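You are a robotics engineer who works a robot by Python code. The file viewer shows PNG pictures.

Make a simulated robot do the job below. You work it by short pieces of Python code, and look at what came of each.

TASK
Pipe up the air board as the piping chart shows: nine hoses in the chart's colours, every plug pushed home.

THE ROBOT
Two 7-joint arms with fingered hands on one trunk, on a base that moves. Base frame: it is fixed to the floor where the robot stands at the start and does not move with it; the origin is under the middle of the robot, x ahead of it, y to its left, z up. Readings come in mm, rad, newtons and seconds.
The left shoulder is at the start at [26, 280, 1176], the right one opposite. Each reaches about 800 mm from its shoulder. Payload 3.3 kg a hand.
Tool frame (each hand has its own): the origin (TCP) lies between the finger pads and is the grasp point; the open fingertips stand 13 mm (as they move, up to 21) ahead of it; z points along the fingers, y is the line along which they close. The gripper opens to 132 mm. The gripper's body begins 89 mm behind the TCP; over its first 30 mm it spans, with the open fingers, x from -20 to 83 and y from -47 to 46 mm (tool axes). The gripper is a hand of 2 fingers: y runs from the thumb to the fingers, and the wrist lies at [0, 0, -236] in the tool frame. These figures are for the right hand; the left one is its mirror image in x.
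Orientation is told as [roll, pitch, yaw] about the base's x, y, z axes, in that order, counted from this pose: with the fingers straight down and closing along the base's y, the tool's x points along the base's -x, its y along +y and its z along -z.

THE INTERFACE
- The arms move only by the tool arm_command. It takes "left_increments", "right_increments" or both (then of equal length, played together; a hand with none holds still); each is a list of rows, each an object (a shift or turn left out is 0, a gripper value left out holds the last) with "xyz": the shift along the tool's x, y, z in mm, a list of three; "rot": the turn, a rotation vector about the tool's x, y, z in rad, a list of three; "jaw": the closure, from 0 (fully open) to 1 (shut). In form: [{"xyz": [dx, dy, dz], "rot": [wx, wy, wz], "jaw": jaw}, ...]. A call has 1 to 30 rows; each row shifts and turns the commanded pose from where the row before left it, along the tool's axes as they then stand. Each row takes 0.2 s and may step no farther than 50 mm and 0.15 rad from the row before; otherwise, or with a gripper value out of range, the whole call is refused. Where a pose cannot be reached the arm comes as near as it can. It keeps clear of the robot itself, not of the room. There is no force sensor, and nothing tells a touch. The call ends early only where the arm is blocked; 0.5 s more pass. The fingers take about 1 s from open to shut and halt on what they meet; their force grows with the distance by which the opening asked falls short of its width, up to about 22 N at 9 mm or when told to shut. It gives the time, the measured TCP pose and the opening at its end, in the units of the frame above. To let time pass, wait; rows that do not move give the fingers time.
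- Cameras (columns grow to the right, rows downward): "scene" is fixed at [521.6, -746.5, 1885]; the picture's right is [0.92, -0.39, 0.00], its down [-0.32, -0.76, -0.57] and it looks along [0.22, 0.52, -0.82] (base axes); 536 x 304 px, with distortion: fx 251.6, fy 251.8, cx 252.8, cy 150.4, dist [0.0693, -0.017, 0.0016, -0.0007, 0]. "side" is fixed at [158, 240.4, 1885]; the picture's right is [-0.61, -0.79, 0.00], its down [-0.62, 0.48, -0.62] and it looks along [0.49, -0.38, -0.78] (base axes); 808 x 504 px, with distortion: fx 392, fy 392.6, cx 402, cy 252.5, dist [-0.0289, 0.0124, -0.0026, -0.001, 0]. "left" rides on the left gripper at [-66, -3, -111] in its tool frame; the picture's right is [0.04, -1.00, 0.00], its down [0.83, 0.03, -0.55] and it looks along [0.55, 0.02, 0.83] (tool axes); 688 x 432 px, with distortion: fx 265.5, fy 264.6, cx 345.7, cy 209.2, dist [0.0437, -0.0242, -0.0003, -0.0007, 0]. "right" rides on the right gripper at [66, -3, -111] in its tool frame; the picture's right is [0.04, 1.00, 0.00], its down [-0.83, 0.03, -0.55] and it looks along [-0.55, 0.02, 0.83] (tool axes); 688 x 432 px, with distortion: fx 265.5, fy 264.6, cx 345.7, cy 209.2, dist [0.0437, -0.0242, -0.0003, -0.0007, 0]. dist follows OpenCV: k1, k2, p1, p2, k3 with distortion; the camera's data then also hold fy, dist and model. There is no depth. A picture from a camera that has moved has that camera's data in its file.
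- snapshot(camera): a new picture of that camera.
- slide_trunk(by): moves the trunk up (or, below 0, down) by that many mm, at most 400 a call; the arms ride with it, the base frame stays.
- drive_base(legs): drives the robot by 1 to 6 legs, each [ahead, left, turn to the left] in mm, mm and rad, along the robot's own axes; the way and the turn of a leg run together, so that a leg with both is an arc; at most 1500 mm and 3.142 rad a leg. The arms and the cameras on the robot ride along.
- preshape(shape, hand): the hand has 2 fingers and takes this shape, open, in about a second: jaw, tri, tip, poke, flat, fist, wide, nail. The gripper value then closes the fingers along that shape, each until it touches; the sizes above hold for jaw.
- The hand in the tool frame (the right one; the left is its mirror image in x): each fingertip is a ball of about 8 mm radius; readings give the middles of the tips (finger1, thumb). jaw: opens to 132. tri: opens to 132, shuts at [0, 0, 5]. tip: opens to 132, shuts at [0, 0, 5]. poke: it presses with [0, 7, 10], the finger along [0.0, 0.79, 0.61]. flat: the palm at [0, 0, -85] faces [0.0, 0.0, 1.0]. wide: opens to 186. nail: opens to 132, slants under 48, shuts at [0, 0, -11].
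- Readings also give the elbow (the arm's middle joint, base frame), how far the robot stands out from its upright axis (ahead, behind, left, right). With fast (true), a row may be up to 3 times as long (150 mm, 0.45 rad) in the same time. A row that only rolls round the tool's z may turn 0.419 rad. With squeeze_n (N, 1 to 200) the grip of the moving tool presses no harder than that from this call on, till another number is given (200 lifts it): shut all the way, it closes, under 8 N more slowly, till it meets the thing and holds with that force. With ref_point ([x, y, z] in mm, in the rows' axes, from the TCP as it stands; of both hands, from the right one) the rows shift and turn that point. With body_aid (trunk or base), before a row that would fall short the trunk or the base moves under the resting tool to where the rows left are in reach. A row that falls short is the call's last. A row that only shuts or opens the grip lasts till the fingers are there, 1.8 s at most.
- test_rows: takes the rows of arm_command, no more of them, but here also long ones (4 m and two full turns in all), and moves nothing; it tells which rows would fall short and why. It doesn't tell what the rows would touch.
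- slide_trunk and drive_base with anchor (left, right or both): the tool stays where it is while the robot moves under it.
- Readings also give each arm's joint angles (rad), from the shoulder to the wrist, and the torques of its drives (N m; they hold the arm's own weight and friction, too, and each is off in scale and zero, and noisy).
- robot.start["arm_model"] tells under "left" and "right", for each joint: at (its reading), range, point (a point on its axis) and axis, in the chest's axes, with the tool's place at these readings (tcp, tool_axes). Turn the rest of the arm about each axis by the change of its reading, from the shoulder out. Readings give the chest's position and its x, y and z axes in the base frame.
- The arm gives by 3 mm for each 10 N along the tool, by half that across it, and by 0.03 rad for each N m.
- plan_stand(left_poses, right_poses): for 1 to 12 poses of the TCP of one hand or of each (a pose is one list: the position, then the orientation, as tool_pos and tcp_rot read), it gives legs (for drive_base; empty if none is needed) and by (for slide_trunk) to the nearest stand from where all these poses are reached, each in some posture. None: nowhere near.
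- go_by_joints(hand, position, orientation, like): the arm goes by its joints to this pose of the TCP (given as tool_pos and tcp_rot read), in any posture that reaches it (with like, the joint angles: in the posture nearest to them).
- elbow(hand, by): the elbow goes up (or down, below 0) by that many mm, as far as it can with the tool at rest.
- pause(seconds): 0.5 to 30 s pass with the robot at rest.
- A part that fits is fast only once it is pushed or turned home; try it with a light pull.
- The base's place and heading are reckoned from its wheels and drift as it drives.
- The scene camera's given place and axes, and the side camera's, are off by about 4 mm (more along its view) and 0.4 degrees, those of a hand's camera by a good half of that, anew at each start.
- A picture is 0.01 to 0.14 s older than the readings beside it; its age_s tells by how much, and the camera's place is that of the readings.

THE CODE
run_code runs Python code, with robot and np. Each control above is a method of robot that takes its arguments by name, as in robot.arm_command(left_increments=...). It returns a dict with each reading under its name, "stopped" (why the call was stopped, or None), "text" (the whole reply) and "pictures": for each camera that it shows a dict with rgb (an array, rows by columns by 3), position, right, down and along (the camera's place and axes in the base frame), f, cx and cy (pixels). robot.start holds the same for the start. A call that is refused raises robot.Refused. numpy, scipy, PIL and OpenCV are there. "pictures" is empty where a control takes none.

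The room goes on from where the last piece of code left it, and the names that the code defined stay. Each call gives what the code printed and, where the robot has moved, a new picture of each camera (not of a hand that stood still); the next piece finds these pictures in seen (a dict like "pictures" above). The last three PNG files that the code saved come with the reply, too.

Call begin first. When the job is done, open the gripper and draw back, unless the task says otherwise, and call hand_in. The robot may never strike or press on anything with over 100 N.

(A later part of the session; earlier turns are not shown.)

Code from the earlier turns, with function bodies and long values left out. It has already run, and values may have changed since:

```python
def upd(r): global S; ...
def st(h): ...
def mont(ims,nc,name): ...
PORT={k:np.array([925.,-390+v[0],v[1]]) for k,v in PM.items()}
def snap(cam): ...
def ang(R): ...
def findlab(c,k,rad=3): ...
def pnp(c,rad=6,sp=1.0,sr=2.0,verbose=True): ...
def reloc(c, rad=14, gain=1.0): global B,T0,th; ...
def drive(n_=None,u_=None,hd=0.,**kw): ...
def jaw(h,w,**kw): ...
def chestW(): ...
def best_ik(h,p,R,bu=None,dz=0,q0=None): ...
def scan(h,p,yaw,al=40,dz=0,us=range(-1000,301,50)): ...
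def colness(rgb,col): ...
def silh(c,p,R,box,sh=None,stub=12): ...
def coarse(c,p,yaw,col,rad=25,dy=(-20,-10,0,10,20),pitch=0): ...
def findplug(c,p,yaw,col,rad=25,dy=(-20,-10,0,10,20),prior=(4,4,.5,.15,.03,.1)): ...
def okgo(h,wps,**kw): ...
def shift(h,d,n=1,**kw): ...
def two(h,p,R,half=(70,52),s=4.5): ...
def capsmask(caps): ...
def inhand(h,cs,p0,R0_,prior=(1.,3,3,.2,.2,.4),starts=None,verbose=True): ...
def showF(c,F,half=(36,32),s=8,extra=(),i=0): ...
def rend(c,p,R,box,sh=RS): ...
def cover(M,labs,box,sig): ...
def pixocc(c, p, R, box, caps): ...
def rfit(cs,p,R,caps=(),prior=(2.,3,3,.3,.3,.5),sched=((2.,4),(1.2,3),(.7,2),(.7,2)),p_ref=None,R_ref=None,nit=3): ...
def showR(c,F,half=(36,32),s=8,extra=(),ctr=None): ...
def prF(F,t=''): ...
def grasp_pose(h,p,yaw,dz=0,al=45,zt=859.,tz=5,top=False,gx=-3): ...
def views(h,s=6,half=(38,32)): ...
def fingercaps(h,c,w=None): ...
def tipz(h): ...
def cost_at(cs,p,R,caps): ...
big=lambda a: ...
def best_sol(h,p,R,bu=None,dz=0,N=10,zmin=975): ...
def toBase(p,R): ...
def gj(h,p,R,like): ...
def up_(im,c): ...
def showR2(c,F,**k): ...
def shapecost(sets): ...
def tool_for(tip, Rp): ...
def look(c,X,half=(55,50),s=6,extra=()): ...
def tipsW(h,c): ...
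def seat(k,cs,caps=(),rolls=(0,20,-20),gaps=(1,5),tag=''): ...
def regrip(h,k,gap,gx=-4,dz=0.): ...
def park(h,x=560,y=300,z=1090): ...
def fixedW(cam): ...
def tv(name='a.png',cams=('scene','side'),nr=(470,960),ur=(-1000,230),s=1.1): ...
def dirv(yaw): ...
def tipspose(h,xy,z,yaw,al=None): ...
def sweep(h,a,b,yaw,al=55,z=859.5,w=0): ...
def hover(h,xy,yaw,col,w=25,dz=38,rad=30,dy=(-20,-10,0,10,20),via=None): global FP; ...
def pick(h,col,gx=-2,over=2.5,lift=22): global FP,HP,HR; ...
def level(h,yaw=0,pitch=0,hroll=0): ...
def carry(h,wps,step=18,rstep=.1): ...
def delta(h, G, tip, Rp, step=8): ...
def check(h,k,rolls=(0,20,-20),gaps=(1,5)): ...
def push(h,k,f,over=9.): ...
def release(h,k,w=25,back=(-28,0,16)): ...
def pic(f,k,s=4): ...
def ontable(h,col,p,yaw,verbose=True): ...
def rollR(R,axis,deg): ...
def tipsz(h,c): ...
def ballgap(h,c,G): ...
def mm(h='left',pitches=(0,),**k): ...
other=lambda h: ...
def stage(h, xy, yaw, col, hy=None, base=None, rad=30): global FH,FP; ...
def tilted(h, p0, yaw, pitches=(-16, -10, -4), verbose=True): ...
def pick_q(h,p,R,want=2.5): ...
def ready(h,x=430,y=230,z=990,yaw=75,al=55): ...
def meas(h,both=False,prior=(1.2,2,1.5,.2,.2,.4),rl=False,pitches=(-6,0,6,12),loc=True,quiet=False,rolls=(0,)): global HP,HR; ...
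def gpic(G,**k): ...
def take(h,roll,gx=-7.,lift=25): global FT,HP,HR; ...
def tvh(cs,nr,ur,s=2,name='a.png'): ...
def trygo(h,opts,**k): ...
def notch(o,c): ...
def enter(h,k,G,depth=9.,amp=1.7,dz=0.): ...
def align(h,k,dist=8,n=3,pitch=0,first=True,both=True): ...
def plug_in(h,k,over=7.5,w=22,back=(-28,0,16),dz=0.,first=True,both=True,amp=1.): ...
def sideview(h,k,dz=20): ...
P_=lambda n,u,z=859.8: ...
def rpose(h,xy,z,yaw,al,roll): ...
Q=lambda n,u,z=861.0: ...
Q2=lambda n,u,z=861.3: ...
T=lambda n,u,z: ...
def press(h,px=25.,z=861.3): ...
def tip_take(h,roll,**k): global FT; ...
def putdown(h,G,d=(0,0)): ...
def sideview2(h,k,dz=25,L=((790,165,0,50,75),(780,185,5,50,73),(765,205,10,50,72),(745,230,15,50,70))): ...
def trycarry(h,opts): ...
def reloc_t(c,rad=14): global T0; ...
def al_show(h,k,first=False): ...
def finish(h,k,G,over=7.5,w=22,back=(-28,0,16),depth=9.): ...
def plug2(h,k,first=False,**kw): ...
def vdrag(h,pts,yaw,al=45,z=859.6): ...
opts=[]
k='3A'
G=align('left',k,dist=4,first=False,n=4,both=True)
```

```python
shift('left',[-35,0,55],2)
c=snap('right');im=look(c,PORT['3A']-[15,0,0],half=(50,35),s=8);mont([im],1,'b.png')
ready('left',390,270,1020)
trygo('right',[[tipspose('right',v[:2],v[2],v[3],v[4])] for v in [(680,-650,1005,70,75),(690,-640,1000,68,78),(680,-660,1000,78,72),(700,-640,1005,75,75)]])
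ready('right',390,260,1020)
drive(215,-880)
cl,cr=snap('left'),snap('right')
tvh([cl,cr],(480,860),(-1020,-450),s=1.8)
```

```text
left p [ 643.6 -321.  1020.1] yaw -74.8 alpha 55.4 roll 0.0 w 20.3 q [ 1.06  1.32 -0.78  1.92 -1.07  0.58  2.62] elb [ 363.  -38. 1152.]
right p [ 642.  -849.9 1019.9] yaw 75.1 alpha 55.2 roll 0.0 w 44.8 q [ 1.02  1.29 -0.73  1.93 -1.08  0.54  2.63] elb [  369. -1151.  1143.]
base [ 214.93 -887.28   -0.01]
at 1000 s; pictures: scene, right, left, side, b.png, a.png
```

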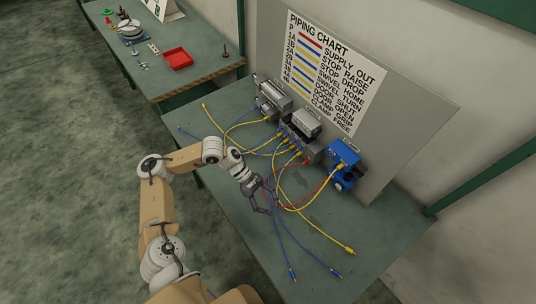

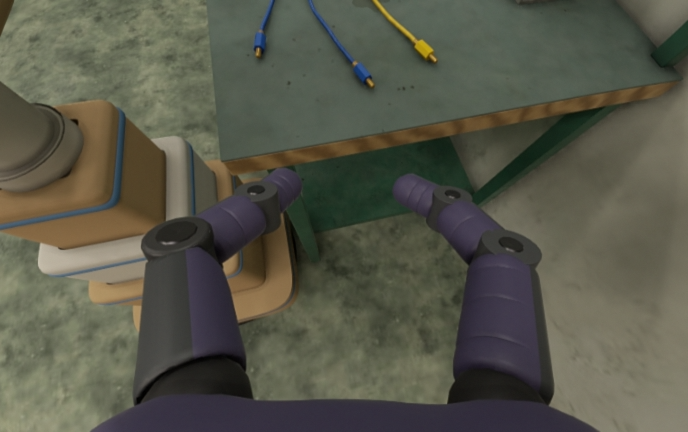

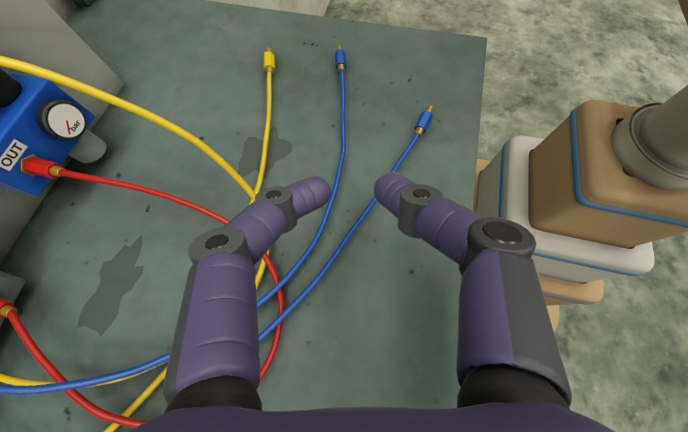

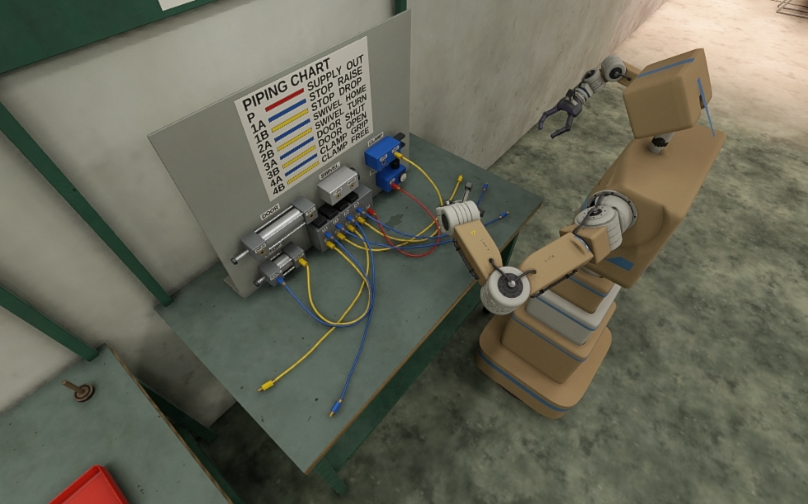

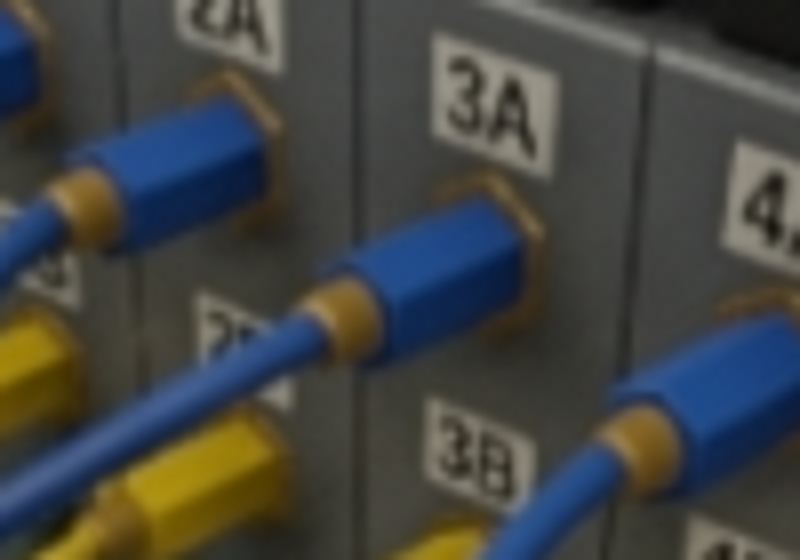

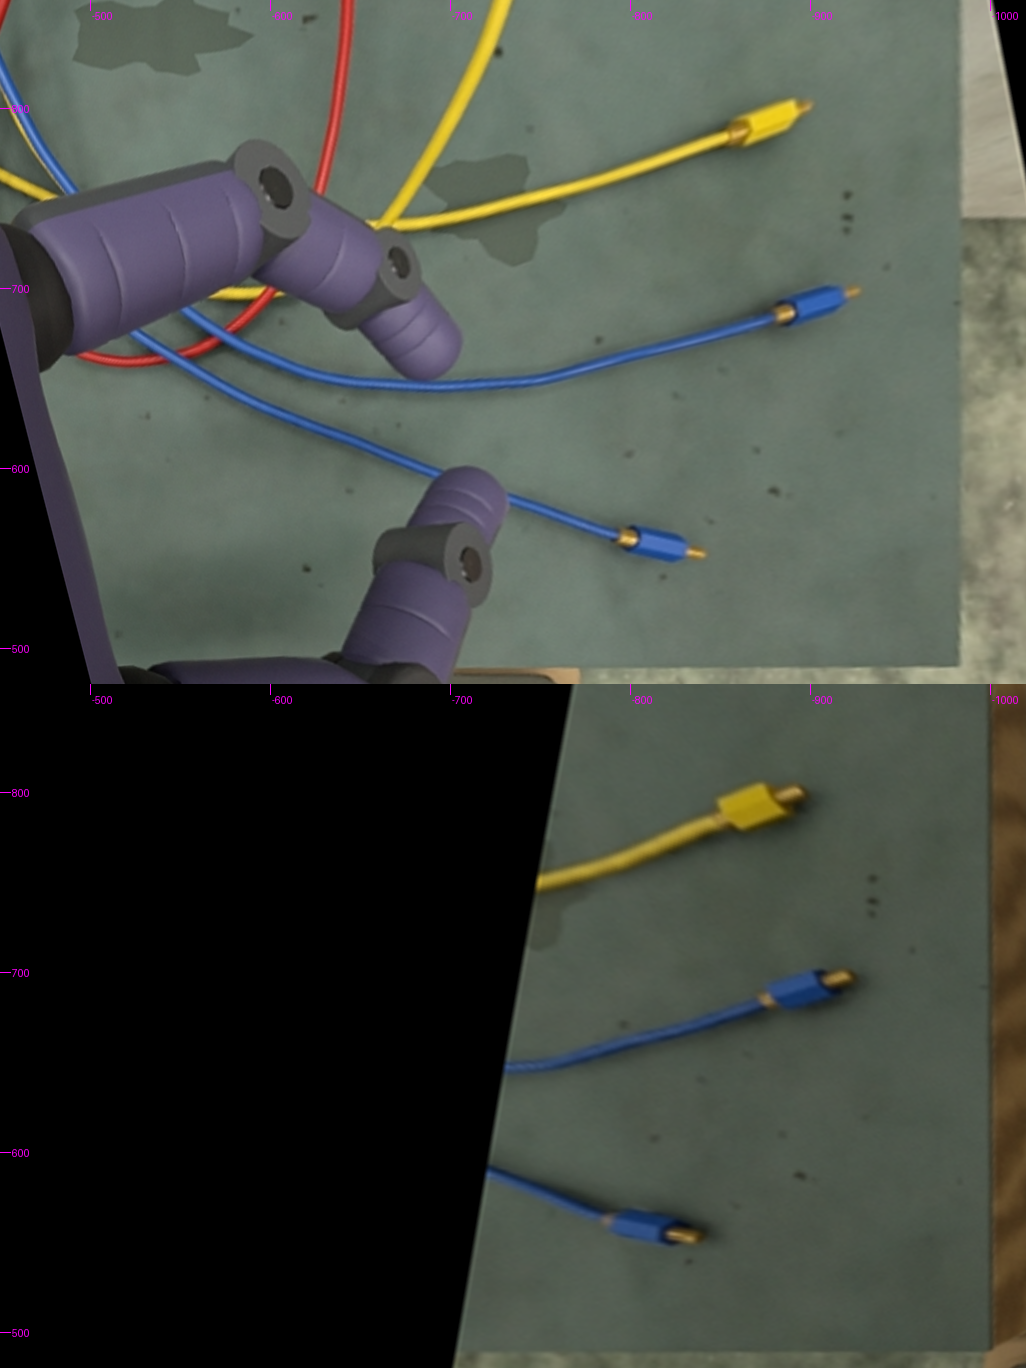

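```python
drive(236,-885)
ims=stage('left',(692,-899),-74,'b',hy=93,rad=15); mont(ims,2,'a.png')
```

```text
base [ 237.81 -885.04    0.  ]
plug sc 0.96 [ 689.4 -896.7  857. ] [-72.4  -0.7   0.1] med 0.19 inl 68/96
plug sc 0.97 [ 689.9 -897.7  857. ] [-71.6  -0.4   0.8] med 0.21 inl 67/82
left p [ 686.4 -871.5  903.1] yaw -73.8 alpha 52.2 roll 0.2 w 20.3 q [ 1.05  0.5  -1.07  1.69 -0.93 -0.15  2.68] elb [ 493. -489. 1055.]
right p [ 705.6 -952.5  899.4] yaw 94.8 alpha 49.9 roll 0.0 w 0.0 q [ 1.31  0.45 -1.25  1.14 -1.16  0.41  2.17] elb [  524. -1271.  1110.]
at 1010 s; pictures: scene, right, left, side, a.png
```

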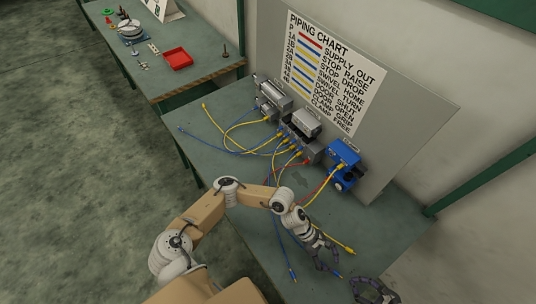

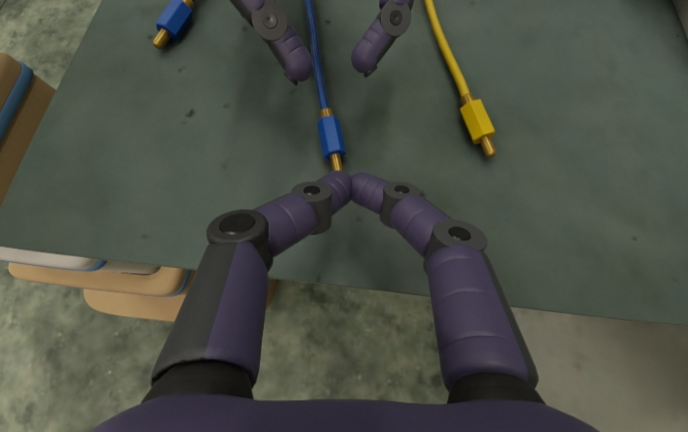

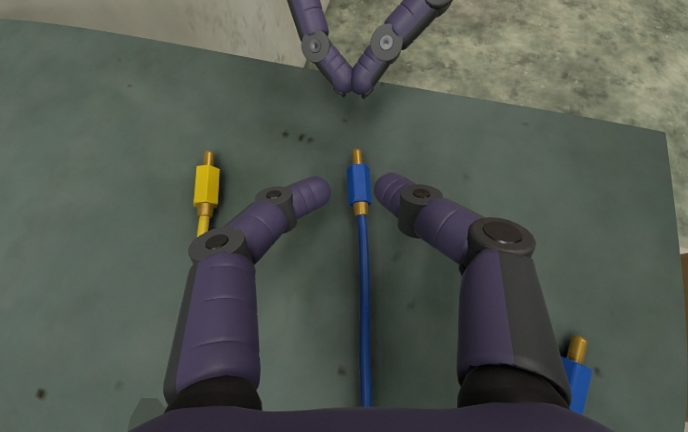

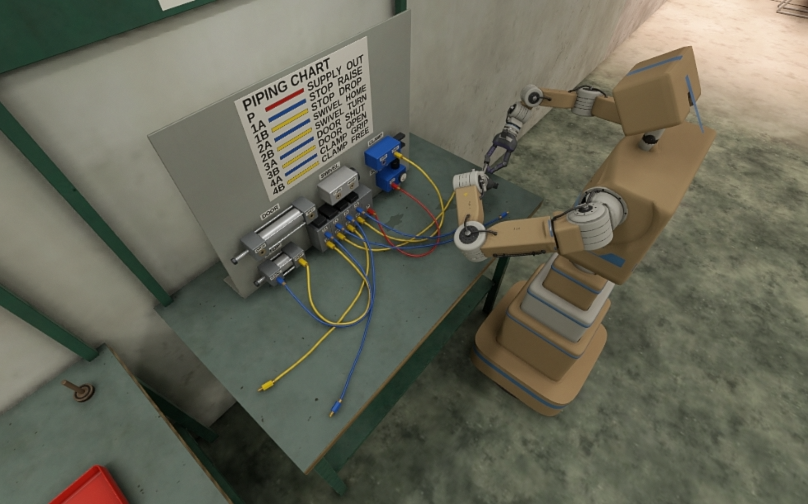

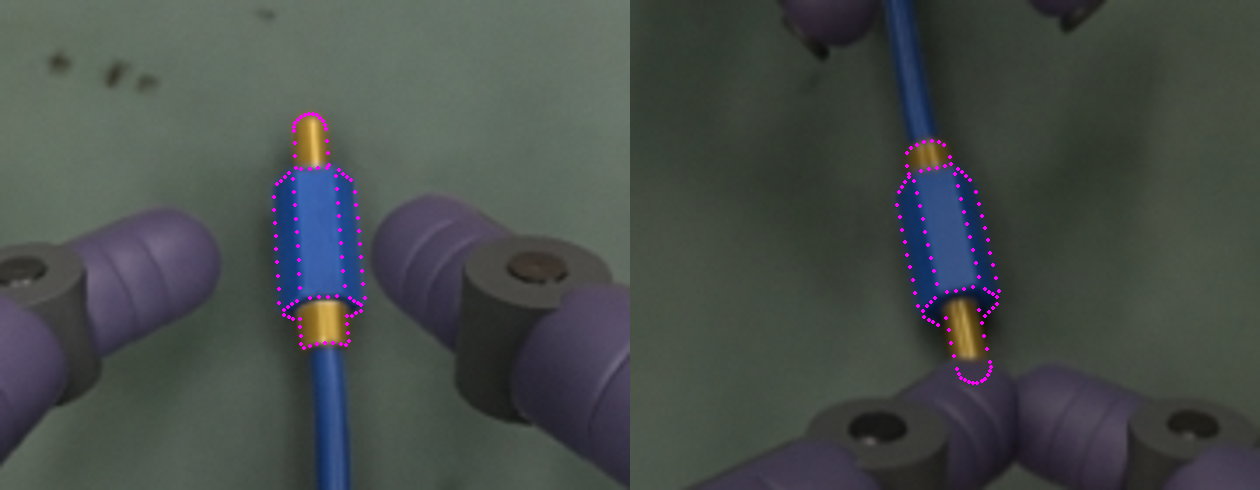

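```python
jaw('left',30);jaw('left',23)
G=tip_take('left',-12)
```

```text
notch x 350.0 off 2.0
helper tips [ 695.8 -922.2  860.8] want [ 697.8 -921.4] dtorque [-3.38  0.38 -0.97]
tilted [ 691.1 -896.1  860.5] [-76.8 -16.    1.3] cost 0.10 slide z 2.3
tilted [ 691.7 -896.3  860.6] [-76.4 -16.9   1. ] cost 0.11 slide z 0.5
tips-target [ 1.3 -1.4  1.4]
[0] tip [ 699.6 -925.   878.9] ang [-75.4  -8.3   7.3] cost 0.17 gx -7.7 e 2.3 flat -19 w 12.0 seen 1.0
[0] tip [ 699.2 -924.   880.1] ang [-76.1  -9.6   7.6] cost 0.15 gx -6.4 e 0.5 flat -19 w 12.0 seen 1.0
at 1021 s; pictures: scene, right, left, side, a.png
```

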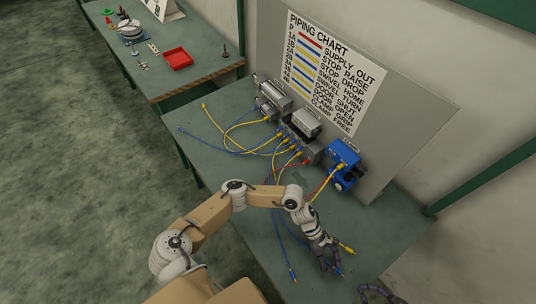

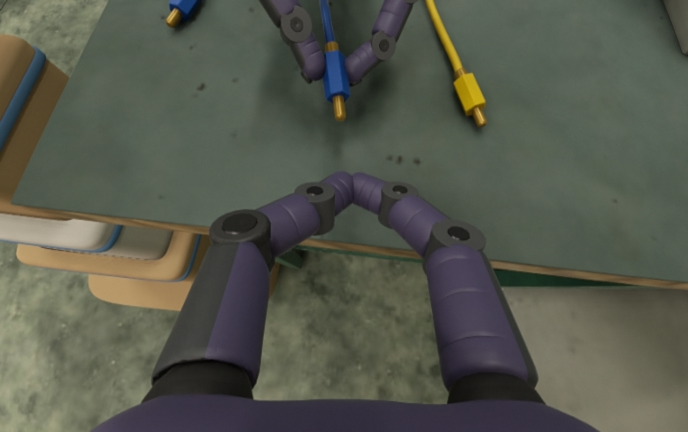

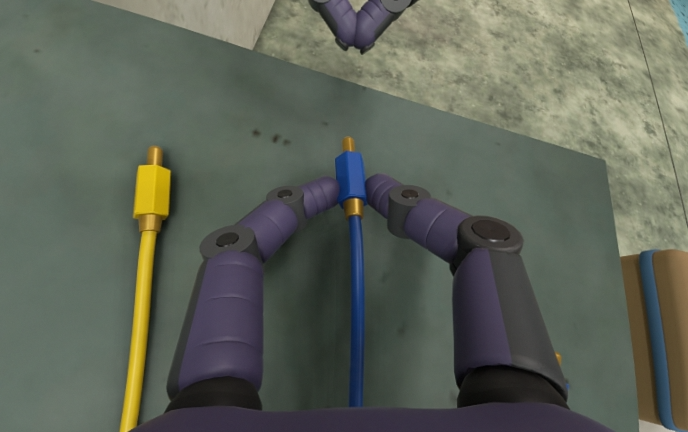

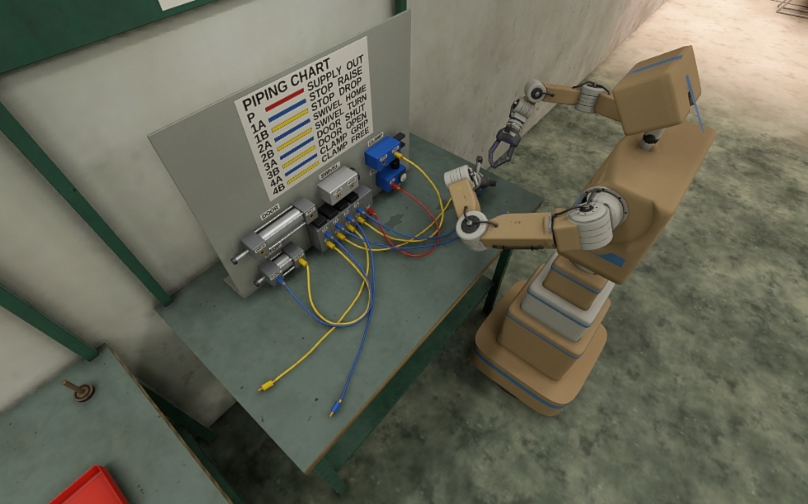

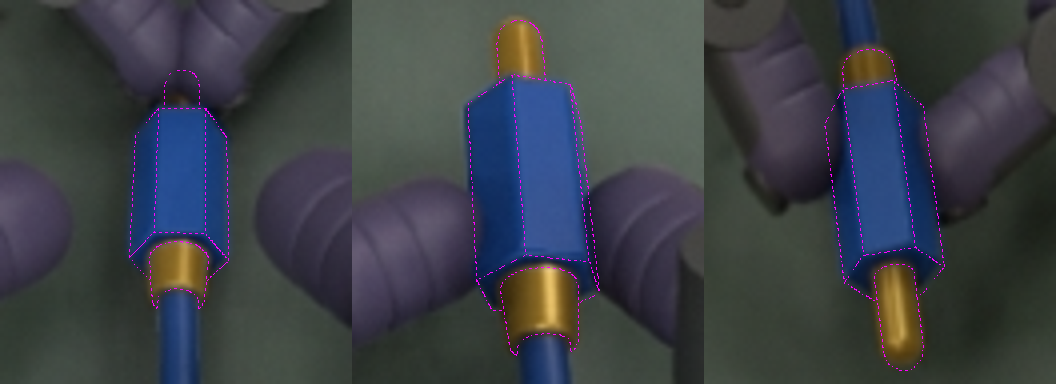

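```python
ready('right',400,280,1015)
carry('left',[(690,-880,935,-74),(690,-860,978,-72)])
r=robot.slide_trunk(by=110); upd(r); print(r['stopped'],chestW()[0])
drive(250,-780)
G=meas('left',pitches=(0,5),loc=False)
trycarry('left',[[(705,-620,1085,-68),(800,-580,1075,-32),(845,-580,1064,0)],[(725,-620,1080,-70),(820,-585,1072,-35),(850,-580,1062,0)]])
sideview('left','GRIP',dz=35)
G=meas('left',rl=True,pitches=(0,5)); mont([gpic(G)],1,'a.png')
```

```text
right p [  638.7 -1163.9  1015.1] yaw 75.2 alpha 55.1 roll 0.0 w 0.0 q [ 1.11  1.3  -0.84  1.83 -1.1   0.59  2.54] elb [  357. -1445.  1151.]
left p [ 689.1 -851.3  980.9] yaw -74.7 alpha 61.1 roll -0.1 w 10.9 q [ 1.06  0.62 -0.93  1.8  -0.93 -0.    2.74] elb [ 481. -457. 1071.]
None [ 242.86 -885.45 1291.53]
base [ 248.2  -782.07    0.  ]
[0] tip [ 712.9 -786.9 1091.9] ang [-72.5   4.3  20.5] cost 0.22 gx -7.4 e 1.8 flat -21 w 10.8 seen 1.0
left p [ 833.6 -576.8 1065. ] yaw -2.5 alpha 56.4 roll -0.1 w 11.9 q [ 0.69  0.36 -0.5   1.82 -0.72 -1.28  2.84] elb [ 459. -411. 1093.]
right p [ 799.4 -772.9 1080.4] yaw 62.0 alpha 74.7 roll 0.1 w 49.7 q [ 0.84  0.36 -0.74  1.45 -0.7  -0.09  2.39] elb [  491. -1148.  1119.]
pnp left 10 d [-0.1  3.7 -0.3 -2.5  0.9 -2.8] rms 0.11
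[10] tip [ 872.6 -574.5 1065.4] ang [-2.2  3.3 20.3] cost 0.19 gx -6.5 e 0.2 flat -20 w 11.4 seen 1.0
at 1036 s; pictures: scene, right, left, side, a.png
```

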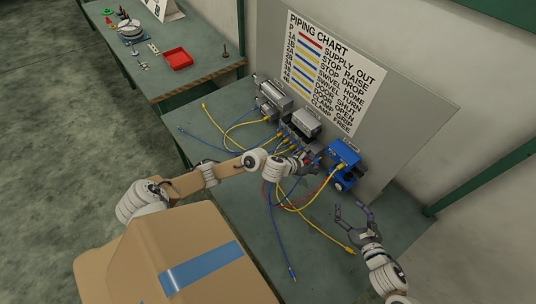

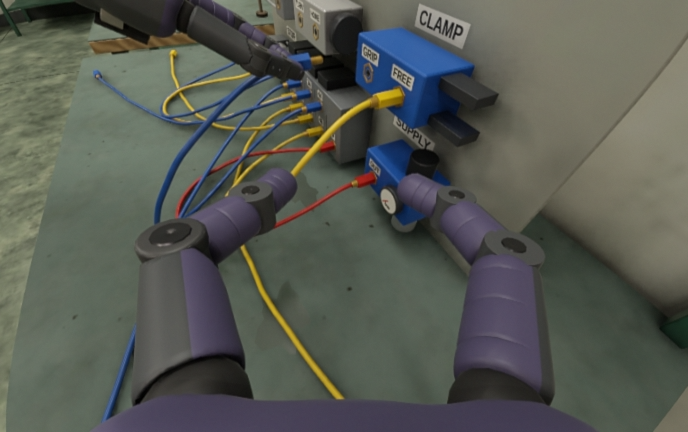

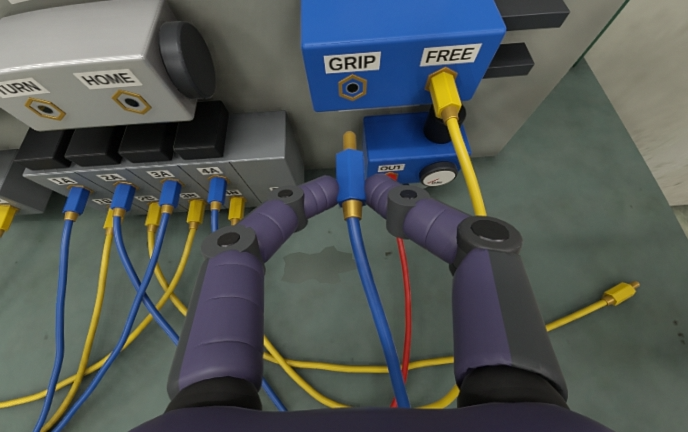

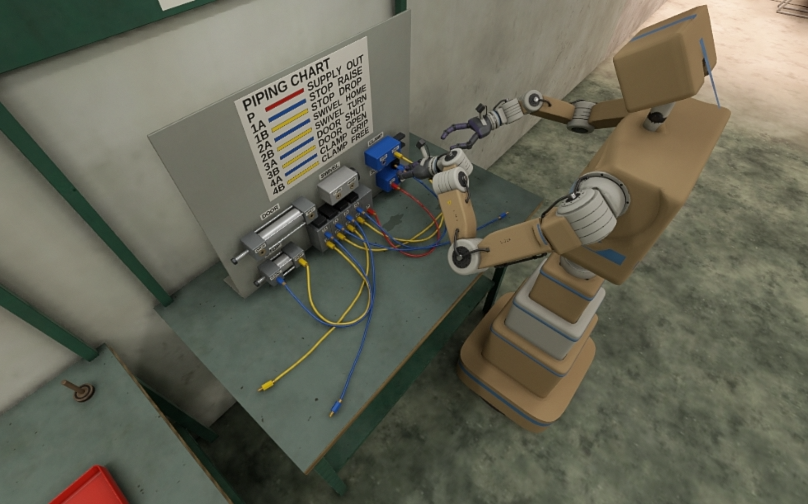

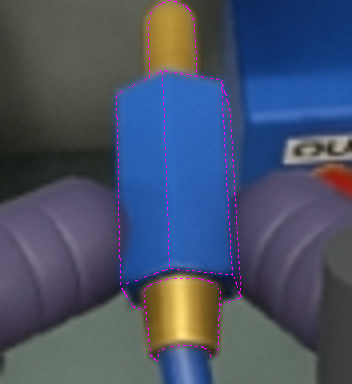

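```python
def al2(h,k,d=4):
    align(h,k,dist=11.,first=False,n=1,both=True);G=align(h,k,dist=d,first=False,n=4,both=True);print([c.get('ks') for c in G['cs']])
    mont([gpic(G,extra=[PORT[k]],ctr=G['tip'],s=7),showR2(G['cs'][1],G,s=7,half=(44,48),extra=[PORT[k]])],2,'a.png');return G
G=al2('left','GRIP')
```

```text
[10] tip [ 872.2 -574.4 1065.8] ang [-2.1  2.9 23.3] cost 0.21 gx -6.1 e -0.5 flat -23 w 11.4 seen 1.0
[6] tip [ 915.2 -581.  1046.8] ang [-0.1 -0.2 23.4] cost 0.19 gx -5.8 e -1.0 flat -24 w 11.4 seen 1.0
[6] tip [ 915.2 -581.  1046.8] ang [-0.1 -0.2 23.4] cost 0.19 gx -5.8 e -1.1 flat -24 w 11.4 seen 1.0
[5] tip [ 920.8 -580.  1045.6] ang [ 0.1 -0.4 21.4] cost 0.21 gx -5.7 e -1.1 flat -22 w 11.4 seen 1.0
[['HOME', 'GRIP', 'grip', 'free', '4a'], ['free']]
at 1039 s; pictures: scene, left, side, a.png
```

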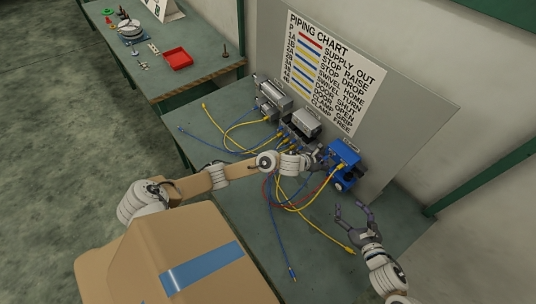

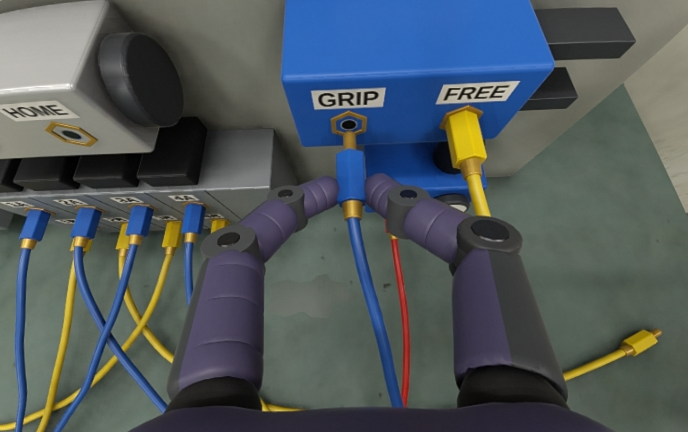

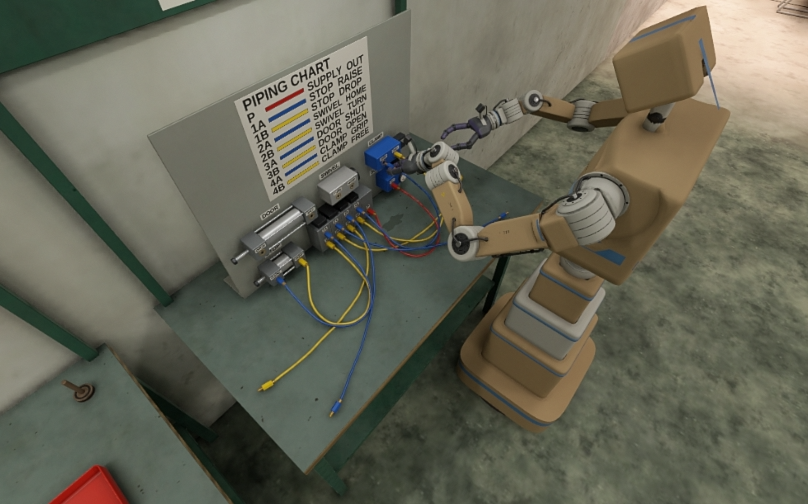

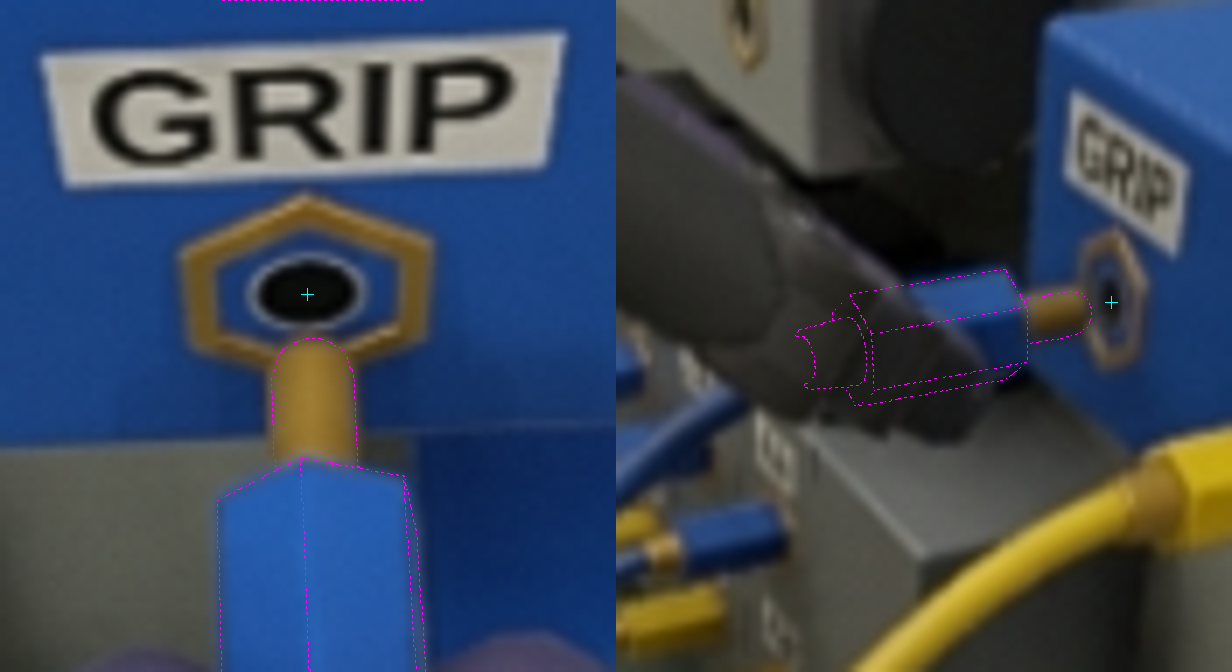

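```python
G['tip']=G['tip']+[0,0,.3]
finish('left','GRIP',G)
```

```text
[4] GRIP gap 9.8 off [-0.2 -0. ] ang [-0.1  0.3 19.1] cost 0.20
    tips-port [-27.9   0.1  -1.8] w 11.9
[3] GRIP gap 0.3 off [-0.1  0. ] ang [-0.2 -1.1 22.9] cost 0.26
    tips-port [-16.9  -0.2  -1.4] w 13.1
[5] GRIP gap 0.3 off [-0.1  0. ] ang [-0.2 -1.2 23. ] cost 0.24
    tips-port [-43.5   0.5  14.3] w 22.3
left p [ 877.7 -578.9 1061.4] yaw -0.9 alpha 54.0 roll -0.5 w 22.3 q [ 0.77  0.24 -0.49  1.58 -0.46 -1.26  2.54] elb [ 477. -447. 1103.]
at 1045 s; pictures: scene, left, side, a.png
```

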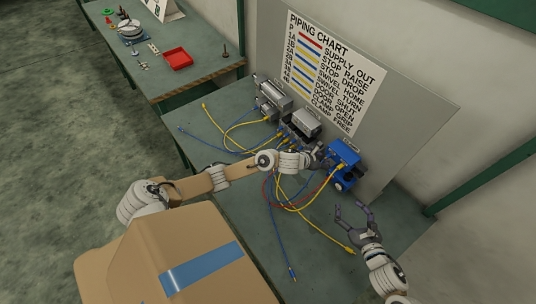

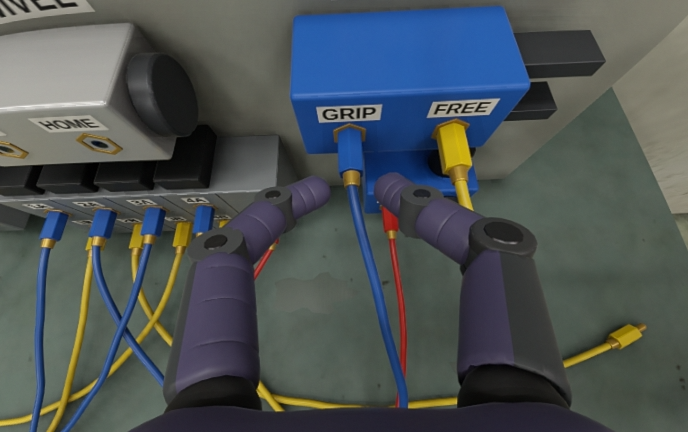

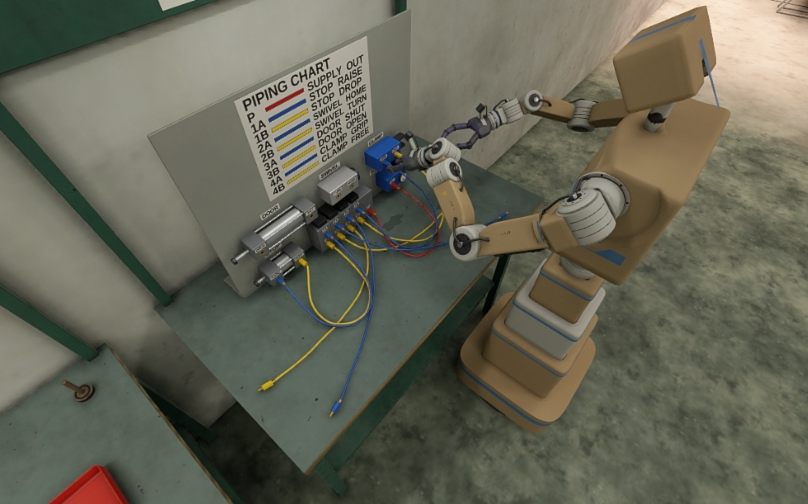

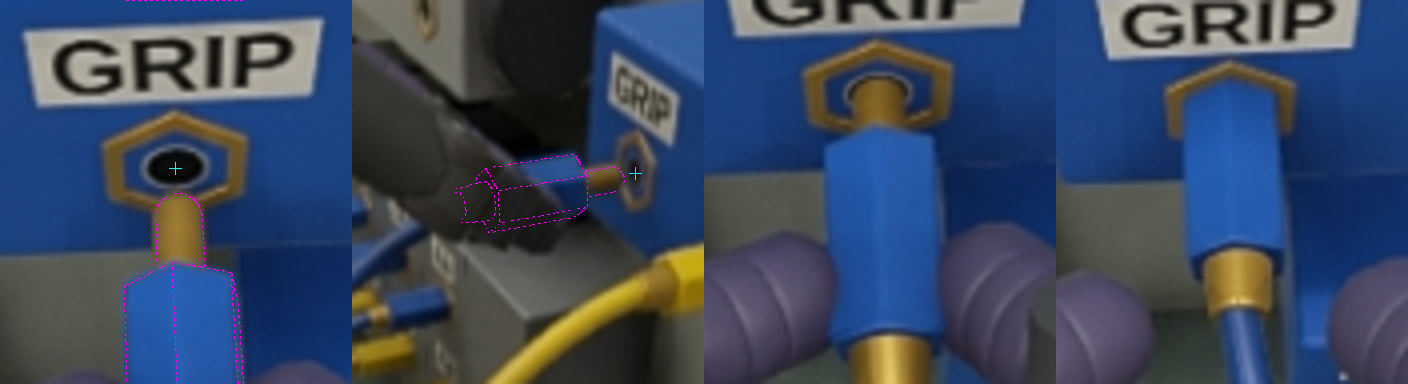

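```python
shift('left',[-30,0,45],2)
c=snap('right');im=look(c,PORT['GRIP']-[15,0,0],half=(50,35),s=8);mont([im],1,'b.png')
ready('right',400,270,1125); ready('left',400,270,1125)
drive(185,-800)
r=robot.slide_trunk(by=-110); upd(r); print(r['stopped'],chestW()[0])
ims=stage('left',(558,-813),-103,'b',hy=77,rad=20); mont(ims,2,'a.png')
```

```text
right p [  646.6 -1046.   1123.2] yaw 74.9 alpha 55.6 roll -0.0 w 49.6 q [ 0.87  1.2  -0.52  1.83 -1.24  0.52  2.52] elb [  371. -1331.  1235.]
left p [ 647.4 -506.3 1123.9] yaw -75.1 alpha 55.1 roll -0.2 w 22.2 q [ 1.24  1.29 -1.05  1.85 -1.    0.59  2.6 ] elb [ 365. -234. 1271.]
base [ 188.04 -795.53    0.01]
None [ 196.02 -796.58 1180.03]
plug sc 0.97 [ 558.1 -802.3  857. ] [-102.9   -0.7   -1.3] med 0.21 inl 69/93
plug sc 0.96 [ 557.2 -805.8  857. ] [-103.5   -0.6    1.1] med 0.21 inl 65/82
left p [ 564.3 -784.3  900.6] yaw -102.9 alpha 52.1 roll -0.1 w 22.2 q [ 1.15  0.44 -1.13  1.51 -1.16  0.26  2.31] elb [ 458. -427. 1076.]
right p [ 544.7 -859.8  896.7] yaw 77.0 alpha 50.3 roll 0.0 w 0.0 q [ 0.76  0.68 -0.77  2.1  -1.15 -0.23  2.76] elb [  384. -1258.  1016.]
at 1062 s; pictures: scene, right, left, side, b.png, a.png
```

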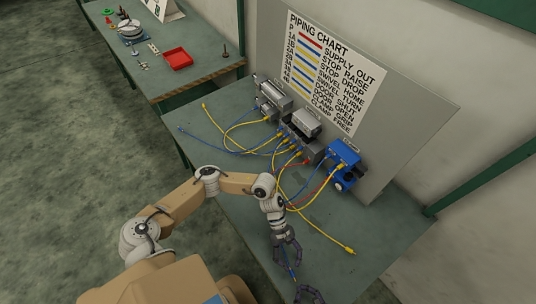

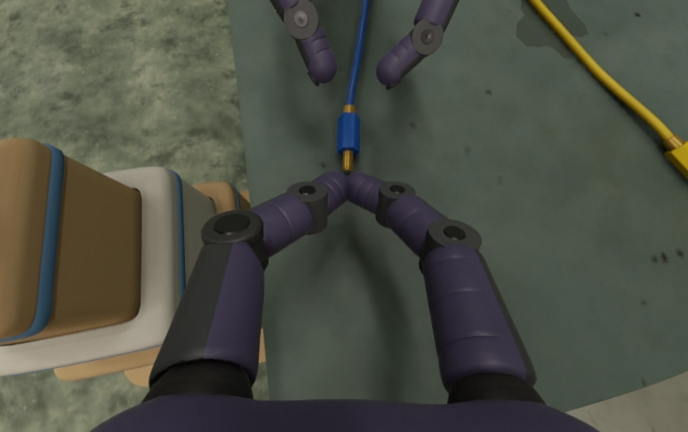

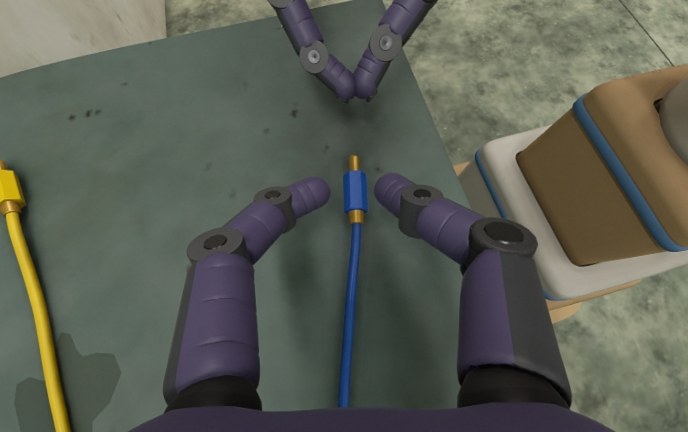

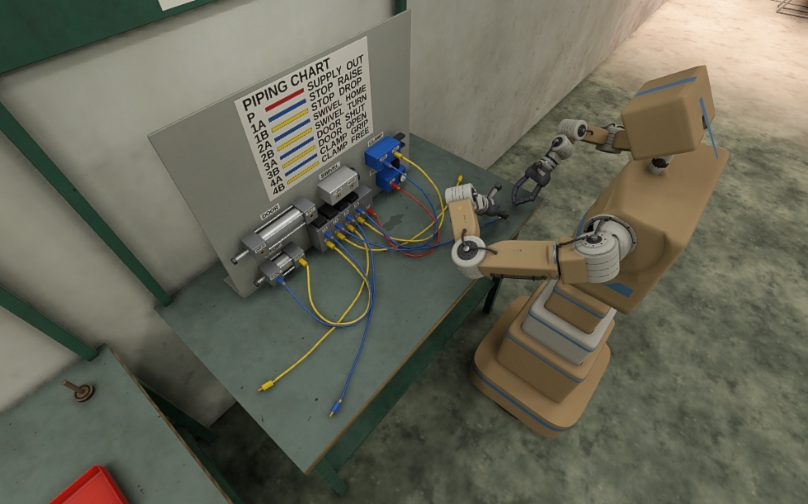

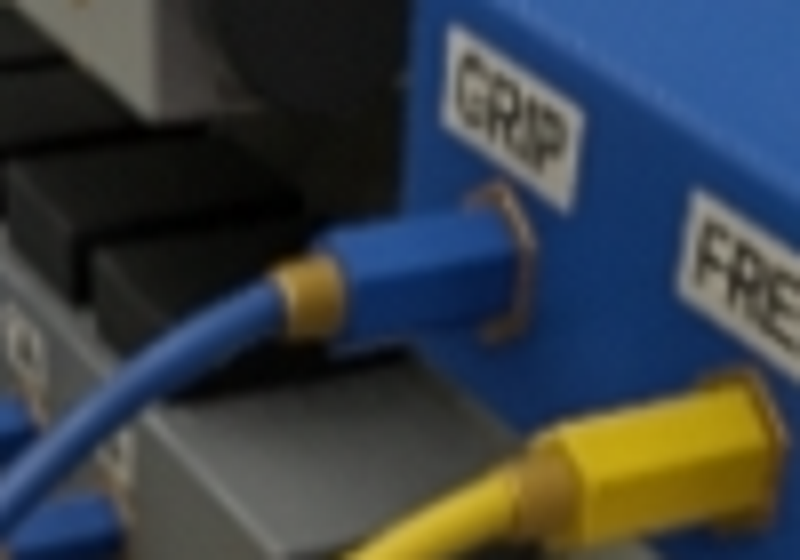

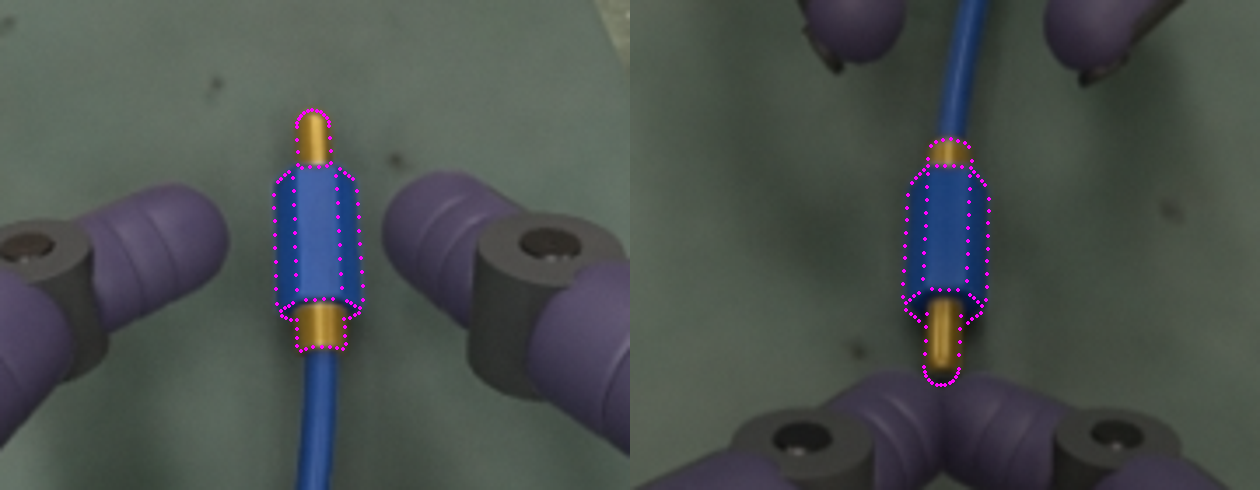

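```python
G=tip_take('left',-12)
```

```text
notch x 346.5 off 0.3
helper tips [ 552.5 -828.4  863.4] want [ 551.3 -830.1] dtorque [-0.69  0.78 -0.25]
tilted [ 556.9 -803.   860.7] [-105.   -16.9    1.3] cost 0.12 slide z 1.4
tilted [ 557.1 -803.7  860.6] [-105.   -16.8    0.5] cost 0.13 slide z -0.1
tips-target [ 1.7 -0.7  0.2]
[0] tip [ 548.8 -833.1  878.1] ang [-105.6   -8.7    7.5] cost 0.16 gx -7.3 e 2.8 flat -19 w 11.8 seen 1.0
[0] tip [ 549.4 -832.1  879.1] ang [-105.9  -10.1    8.6] cost 0.15 gx -6.2 e 1.2 flat -20 w 11.8 seen 1.0
at 1074 s; pictures: scene, right, left, side, a.png
```

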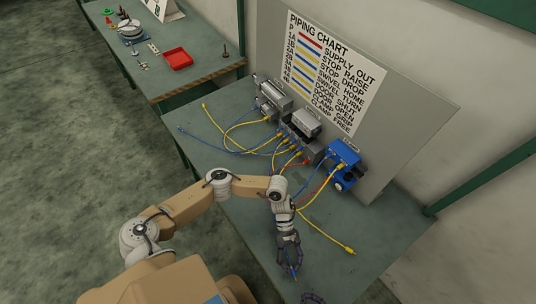

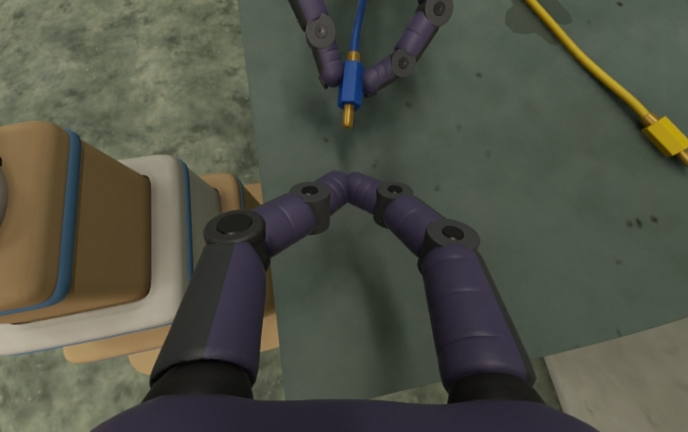

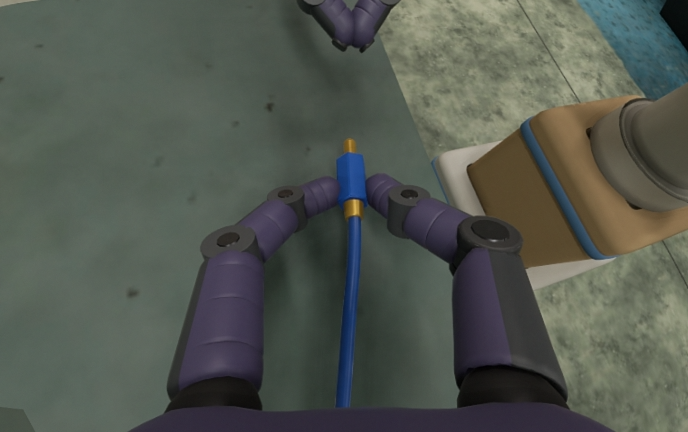

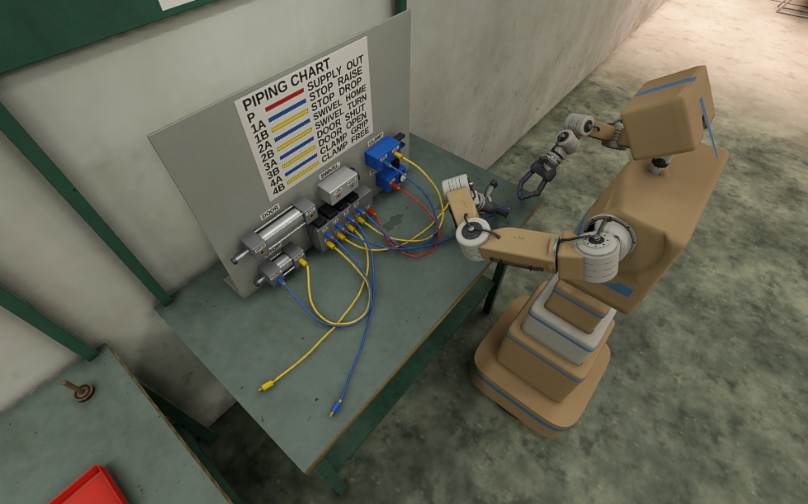

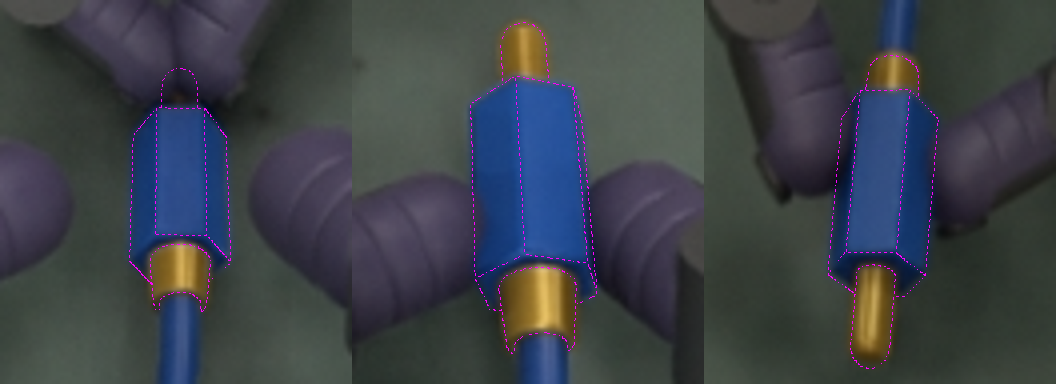

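```python
ready('right',390,270,1015)
trycarry('left',[[(575,-770,925,-92),(615,-735,972,-80)],[(580,-770,920,-92),(630,-740,965,-82)]])
r=robot.slide_trunk(by=110); upd(r); print(r['stopped'],chestW()[0])
drive(200,-630)
trycarry('left',[[(650,-450,1085,-72)],[(665,-460,1080,-75)]])
drive(250,-630)
G=meas('left',pitches=(0,5),loc=False)
trycarry('left',[[(800,-432,1075,-32),(845,-430,1064,0)],[(820,-435,1072,-35),(850,-430,1062,0)]])
sideview('left','HOME',dz=40)
G=meas('left',rl=True,pitches=(0,5)); mont([gpic(G)],1,'a.png')
```

```text
right p [  577.6 -1066.8  1013.3] yaw 74.8 alpha 54.7 roll 0.2 w 0.0 q [ 0.83  1.22 -0.45  1.9  -1.25  0.5   2.56] elb [  307. -1353.  1124.]
left p [ 614.9 -724.9  975.3] yaw -81.1 alpha 62.1 roll 0.3 w 11.1 q [ 1.    0.73 -0.85  1.81 -1.    0.18  2.61] elb [ 410. -351. 1065.]
None [ 191.58 -797.85 1291.03]
base [ 198.28 -630.99   -0.  ]
left p [ 648.2 -438.5 1088.6] yaw -73.4 alpha 62.1 roll -0.1 w 12.1 q [ 0.8   0.89 -0.5   1.71 -1.19  0.29  2.47] elb [ 370. -147. 1173.]
base [ 250.22 -629.6    -0.  ]
[0] tip [ 710.4 -475.8 1089.5] ang [-71.3   6.1  21. ] cost 0.31 gx -6.3 e 1.7 flat -21 w 12.1 seen 1.0
left p [ 835.3 -427.5 1068.1] yaw -1.8 alpha 55.8 roll 0.3 w 12.2 q [ 0.69  0.34 -0.46  1.82 -0.76 -1.32  2.84] elb [ 463. -278. 1092.]
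right p [ 798.5 -623.9 1086.9] yaw 62.0 alpha 74.7 roll -0.1 w 49.9 q [ 0.83  0.33 -0.68  1.45 -0.76 -0.11  2.38] elb [  488. -1000.  1114.]
pnp left 10 d [-0.4 -2.8 -0.8 -1.9  1.2  0.2] rms 0.12
[10] tip [ 874.2 -431.3 1069.7] ang [-1.7  6.5 22. ] cost 0.27 gx -5.5 e -0.3 flat -22 w 12.0 seen 1.0
at 1098 s; pictures: scene, right, left, side, a.png
```

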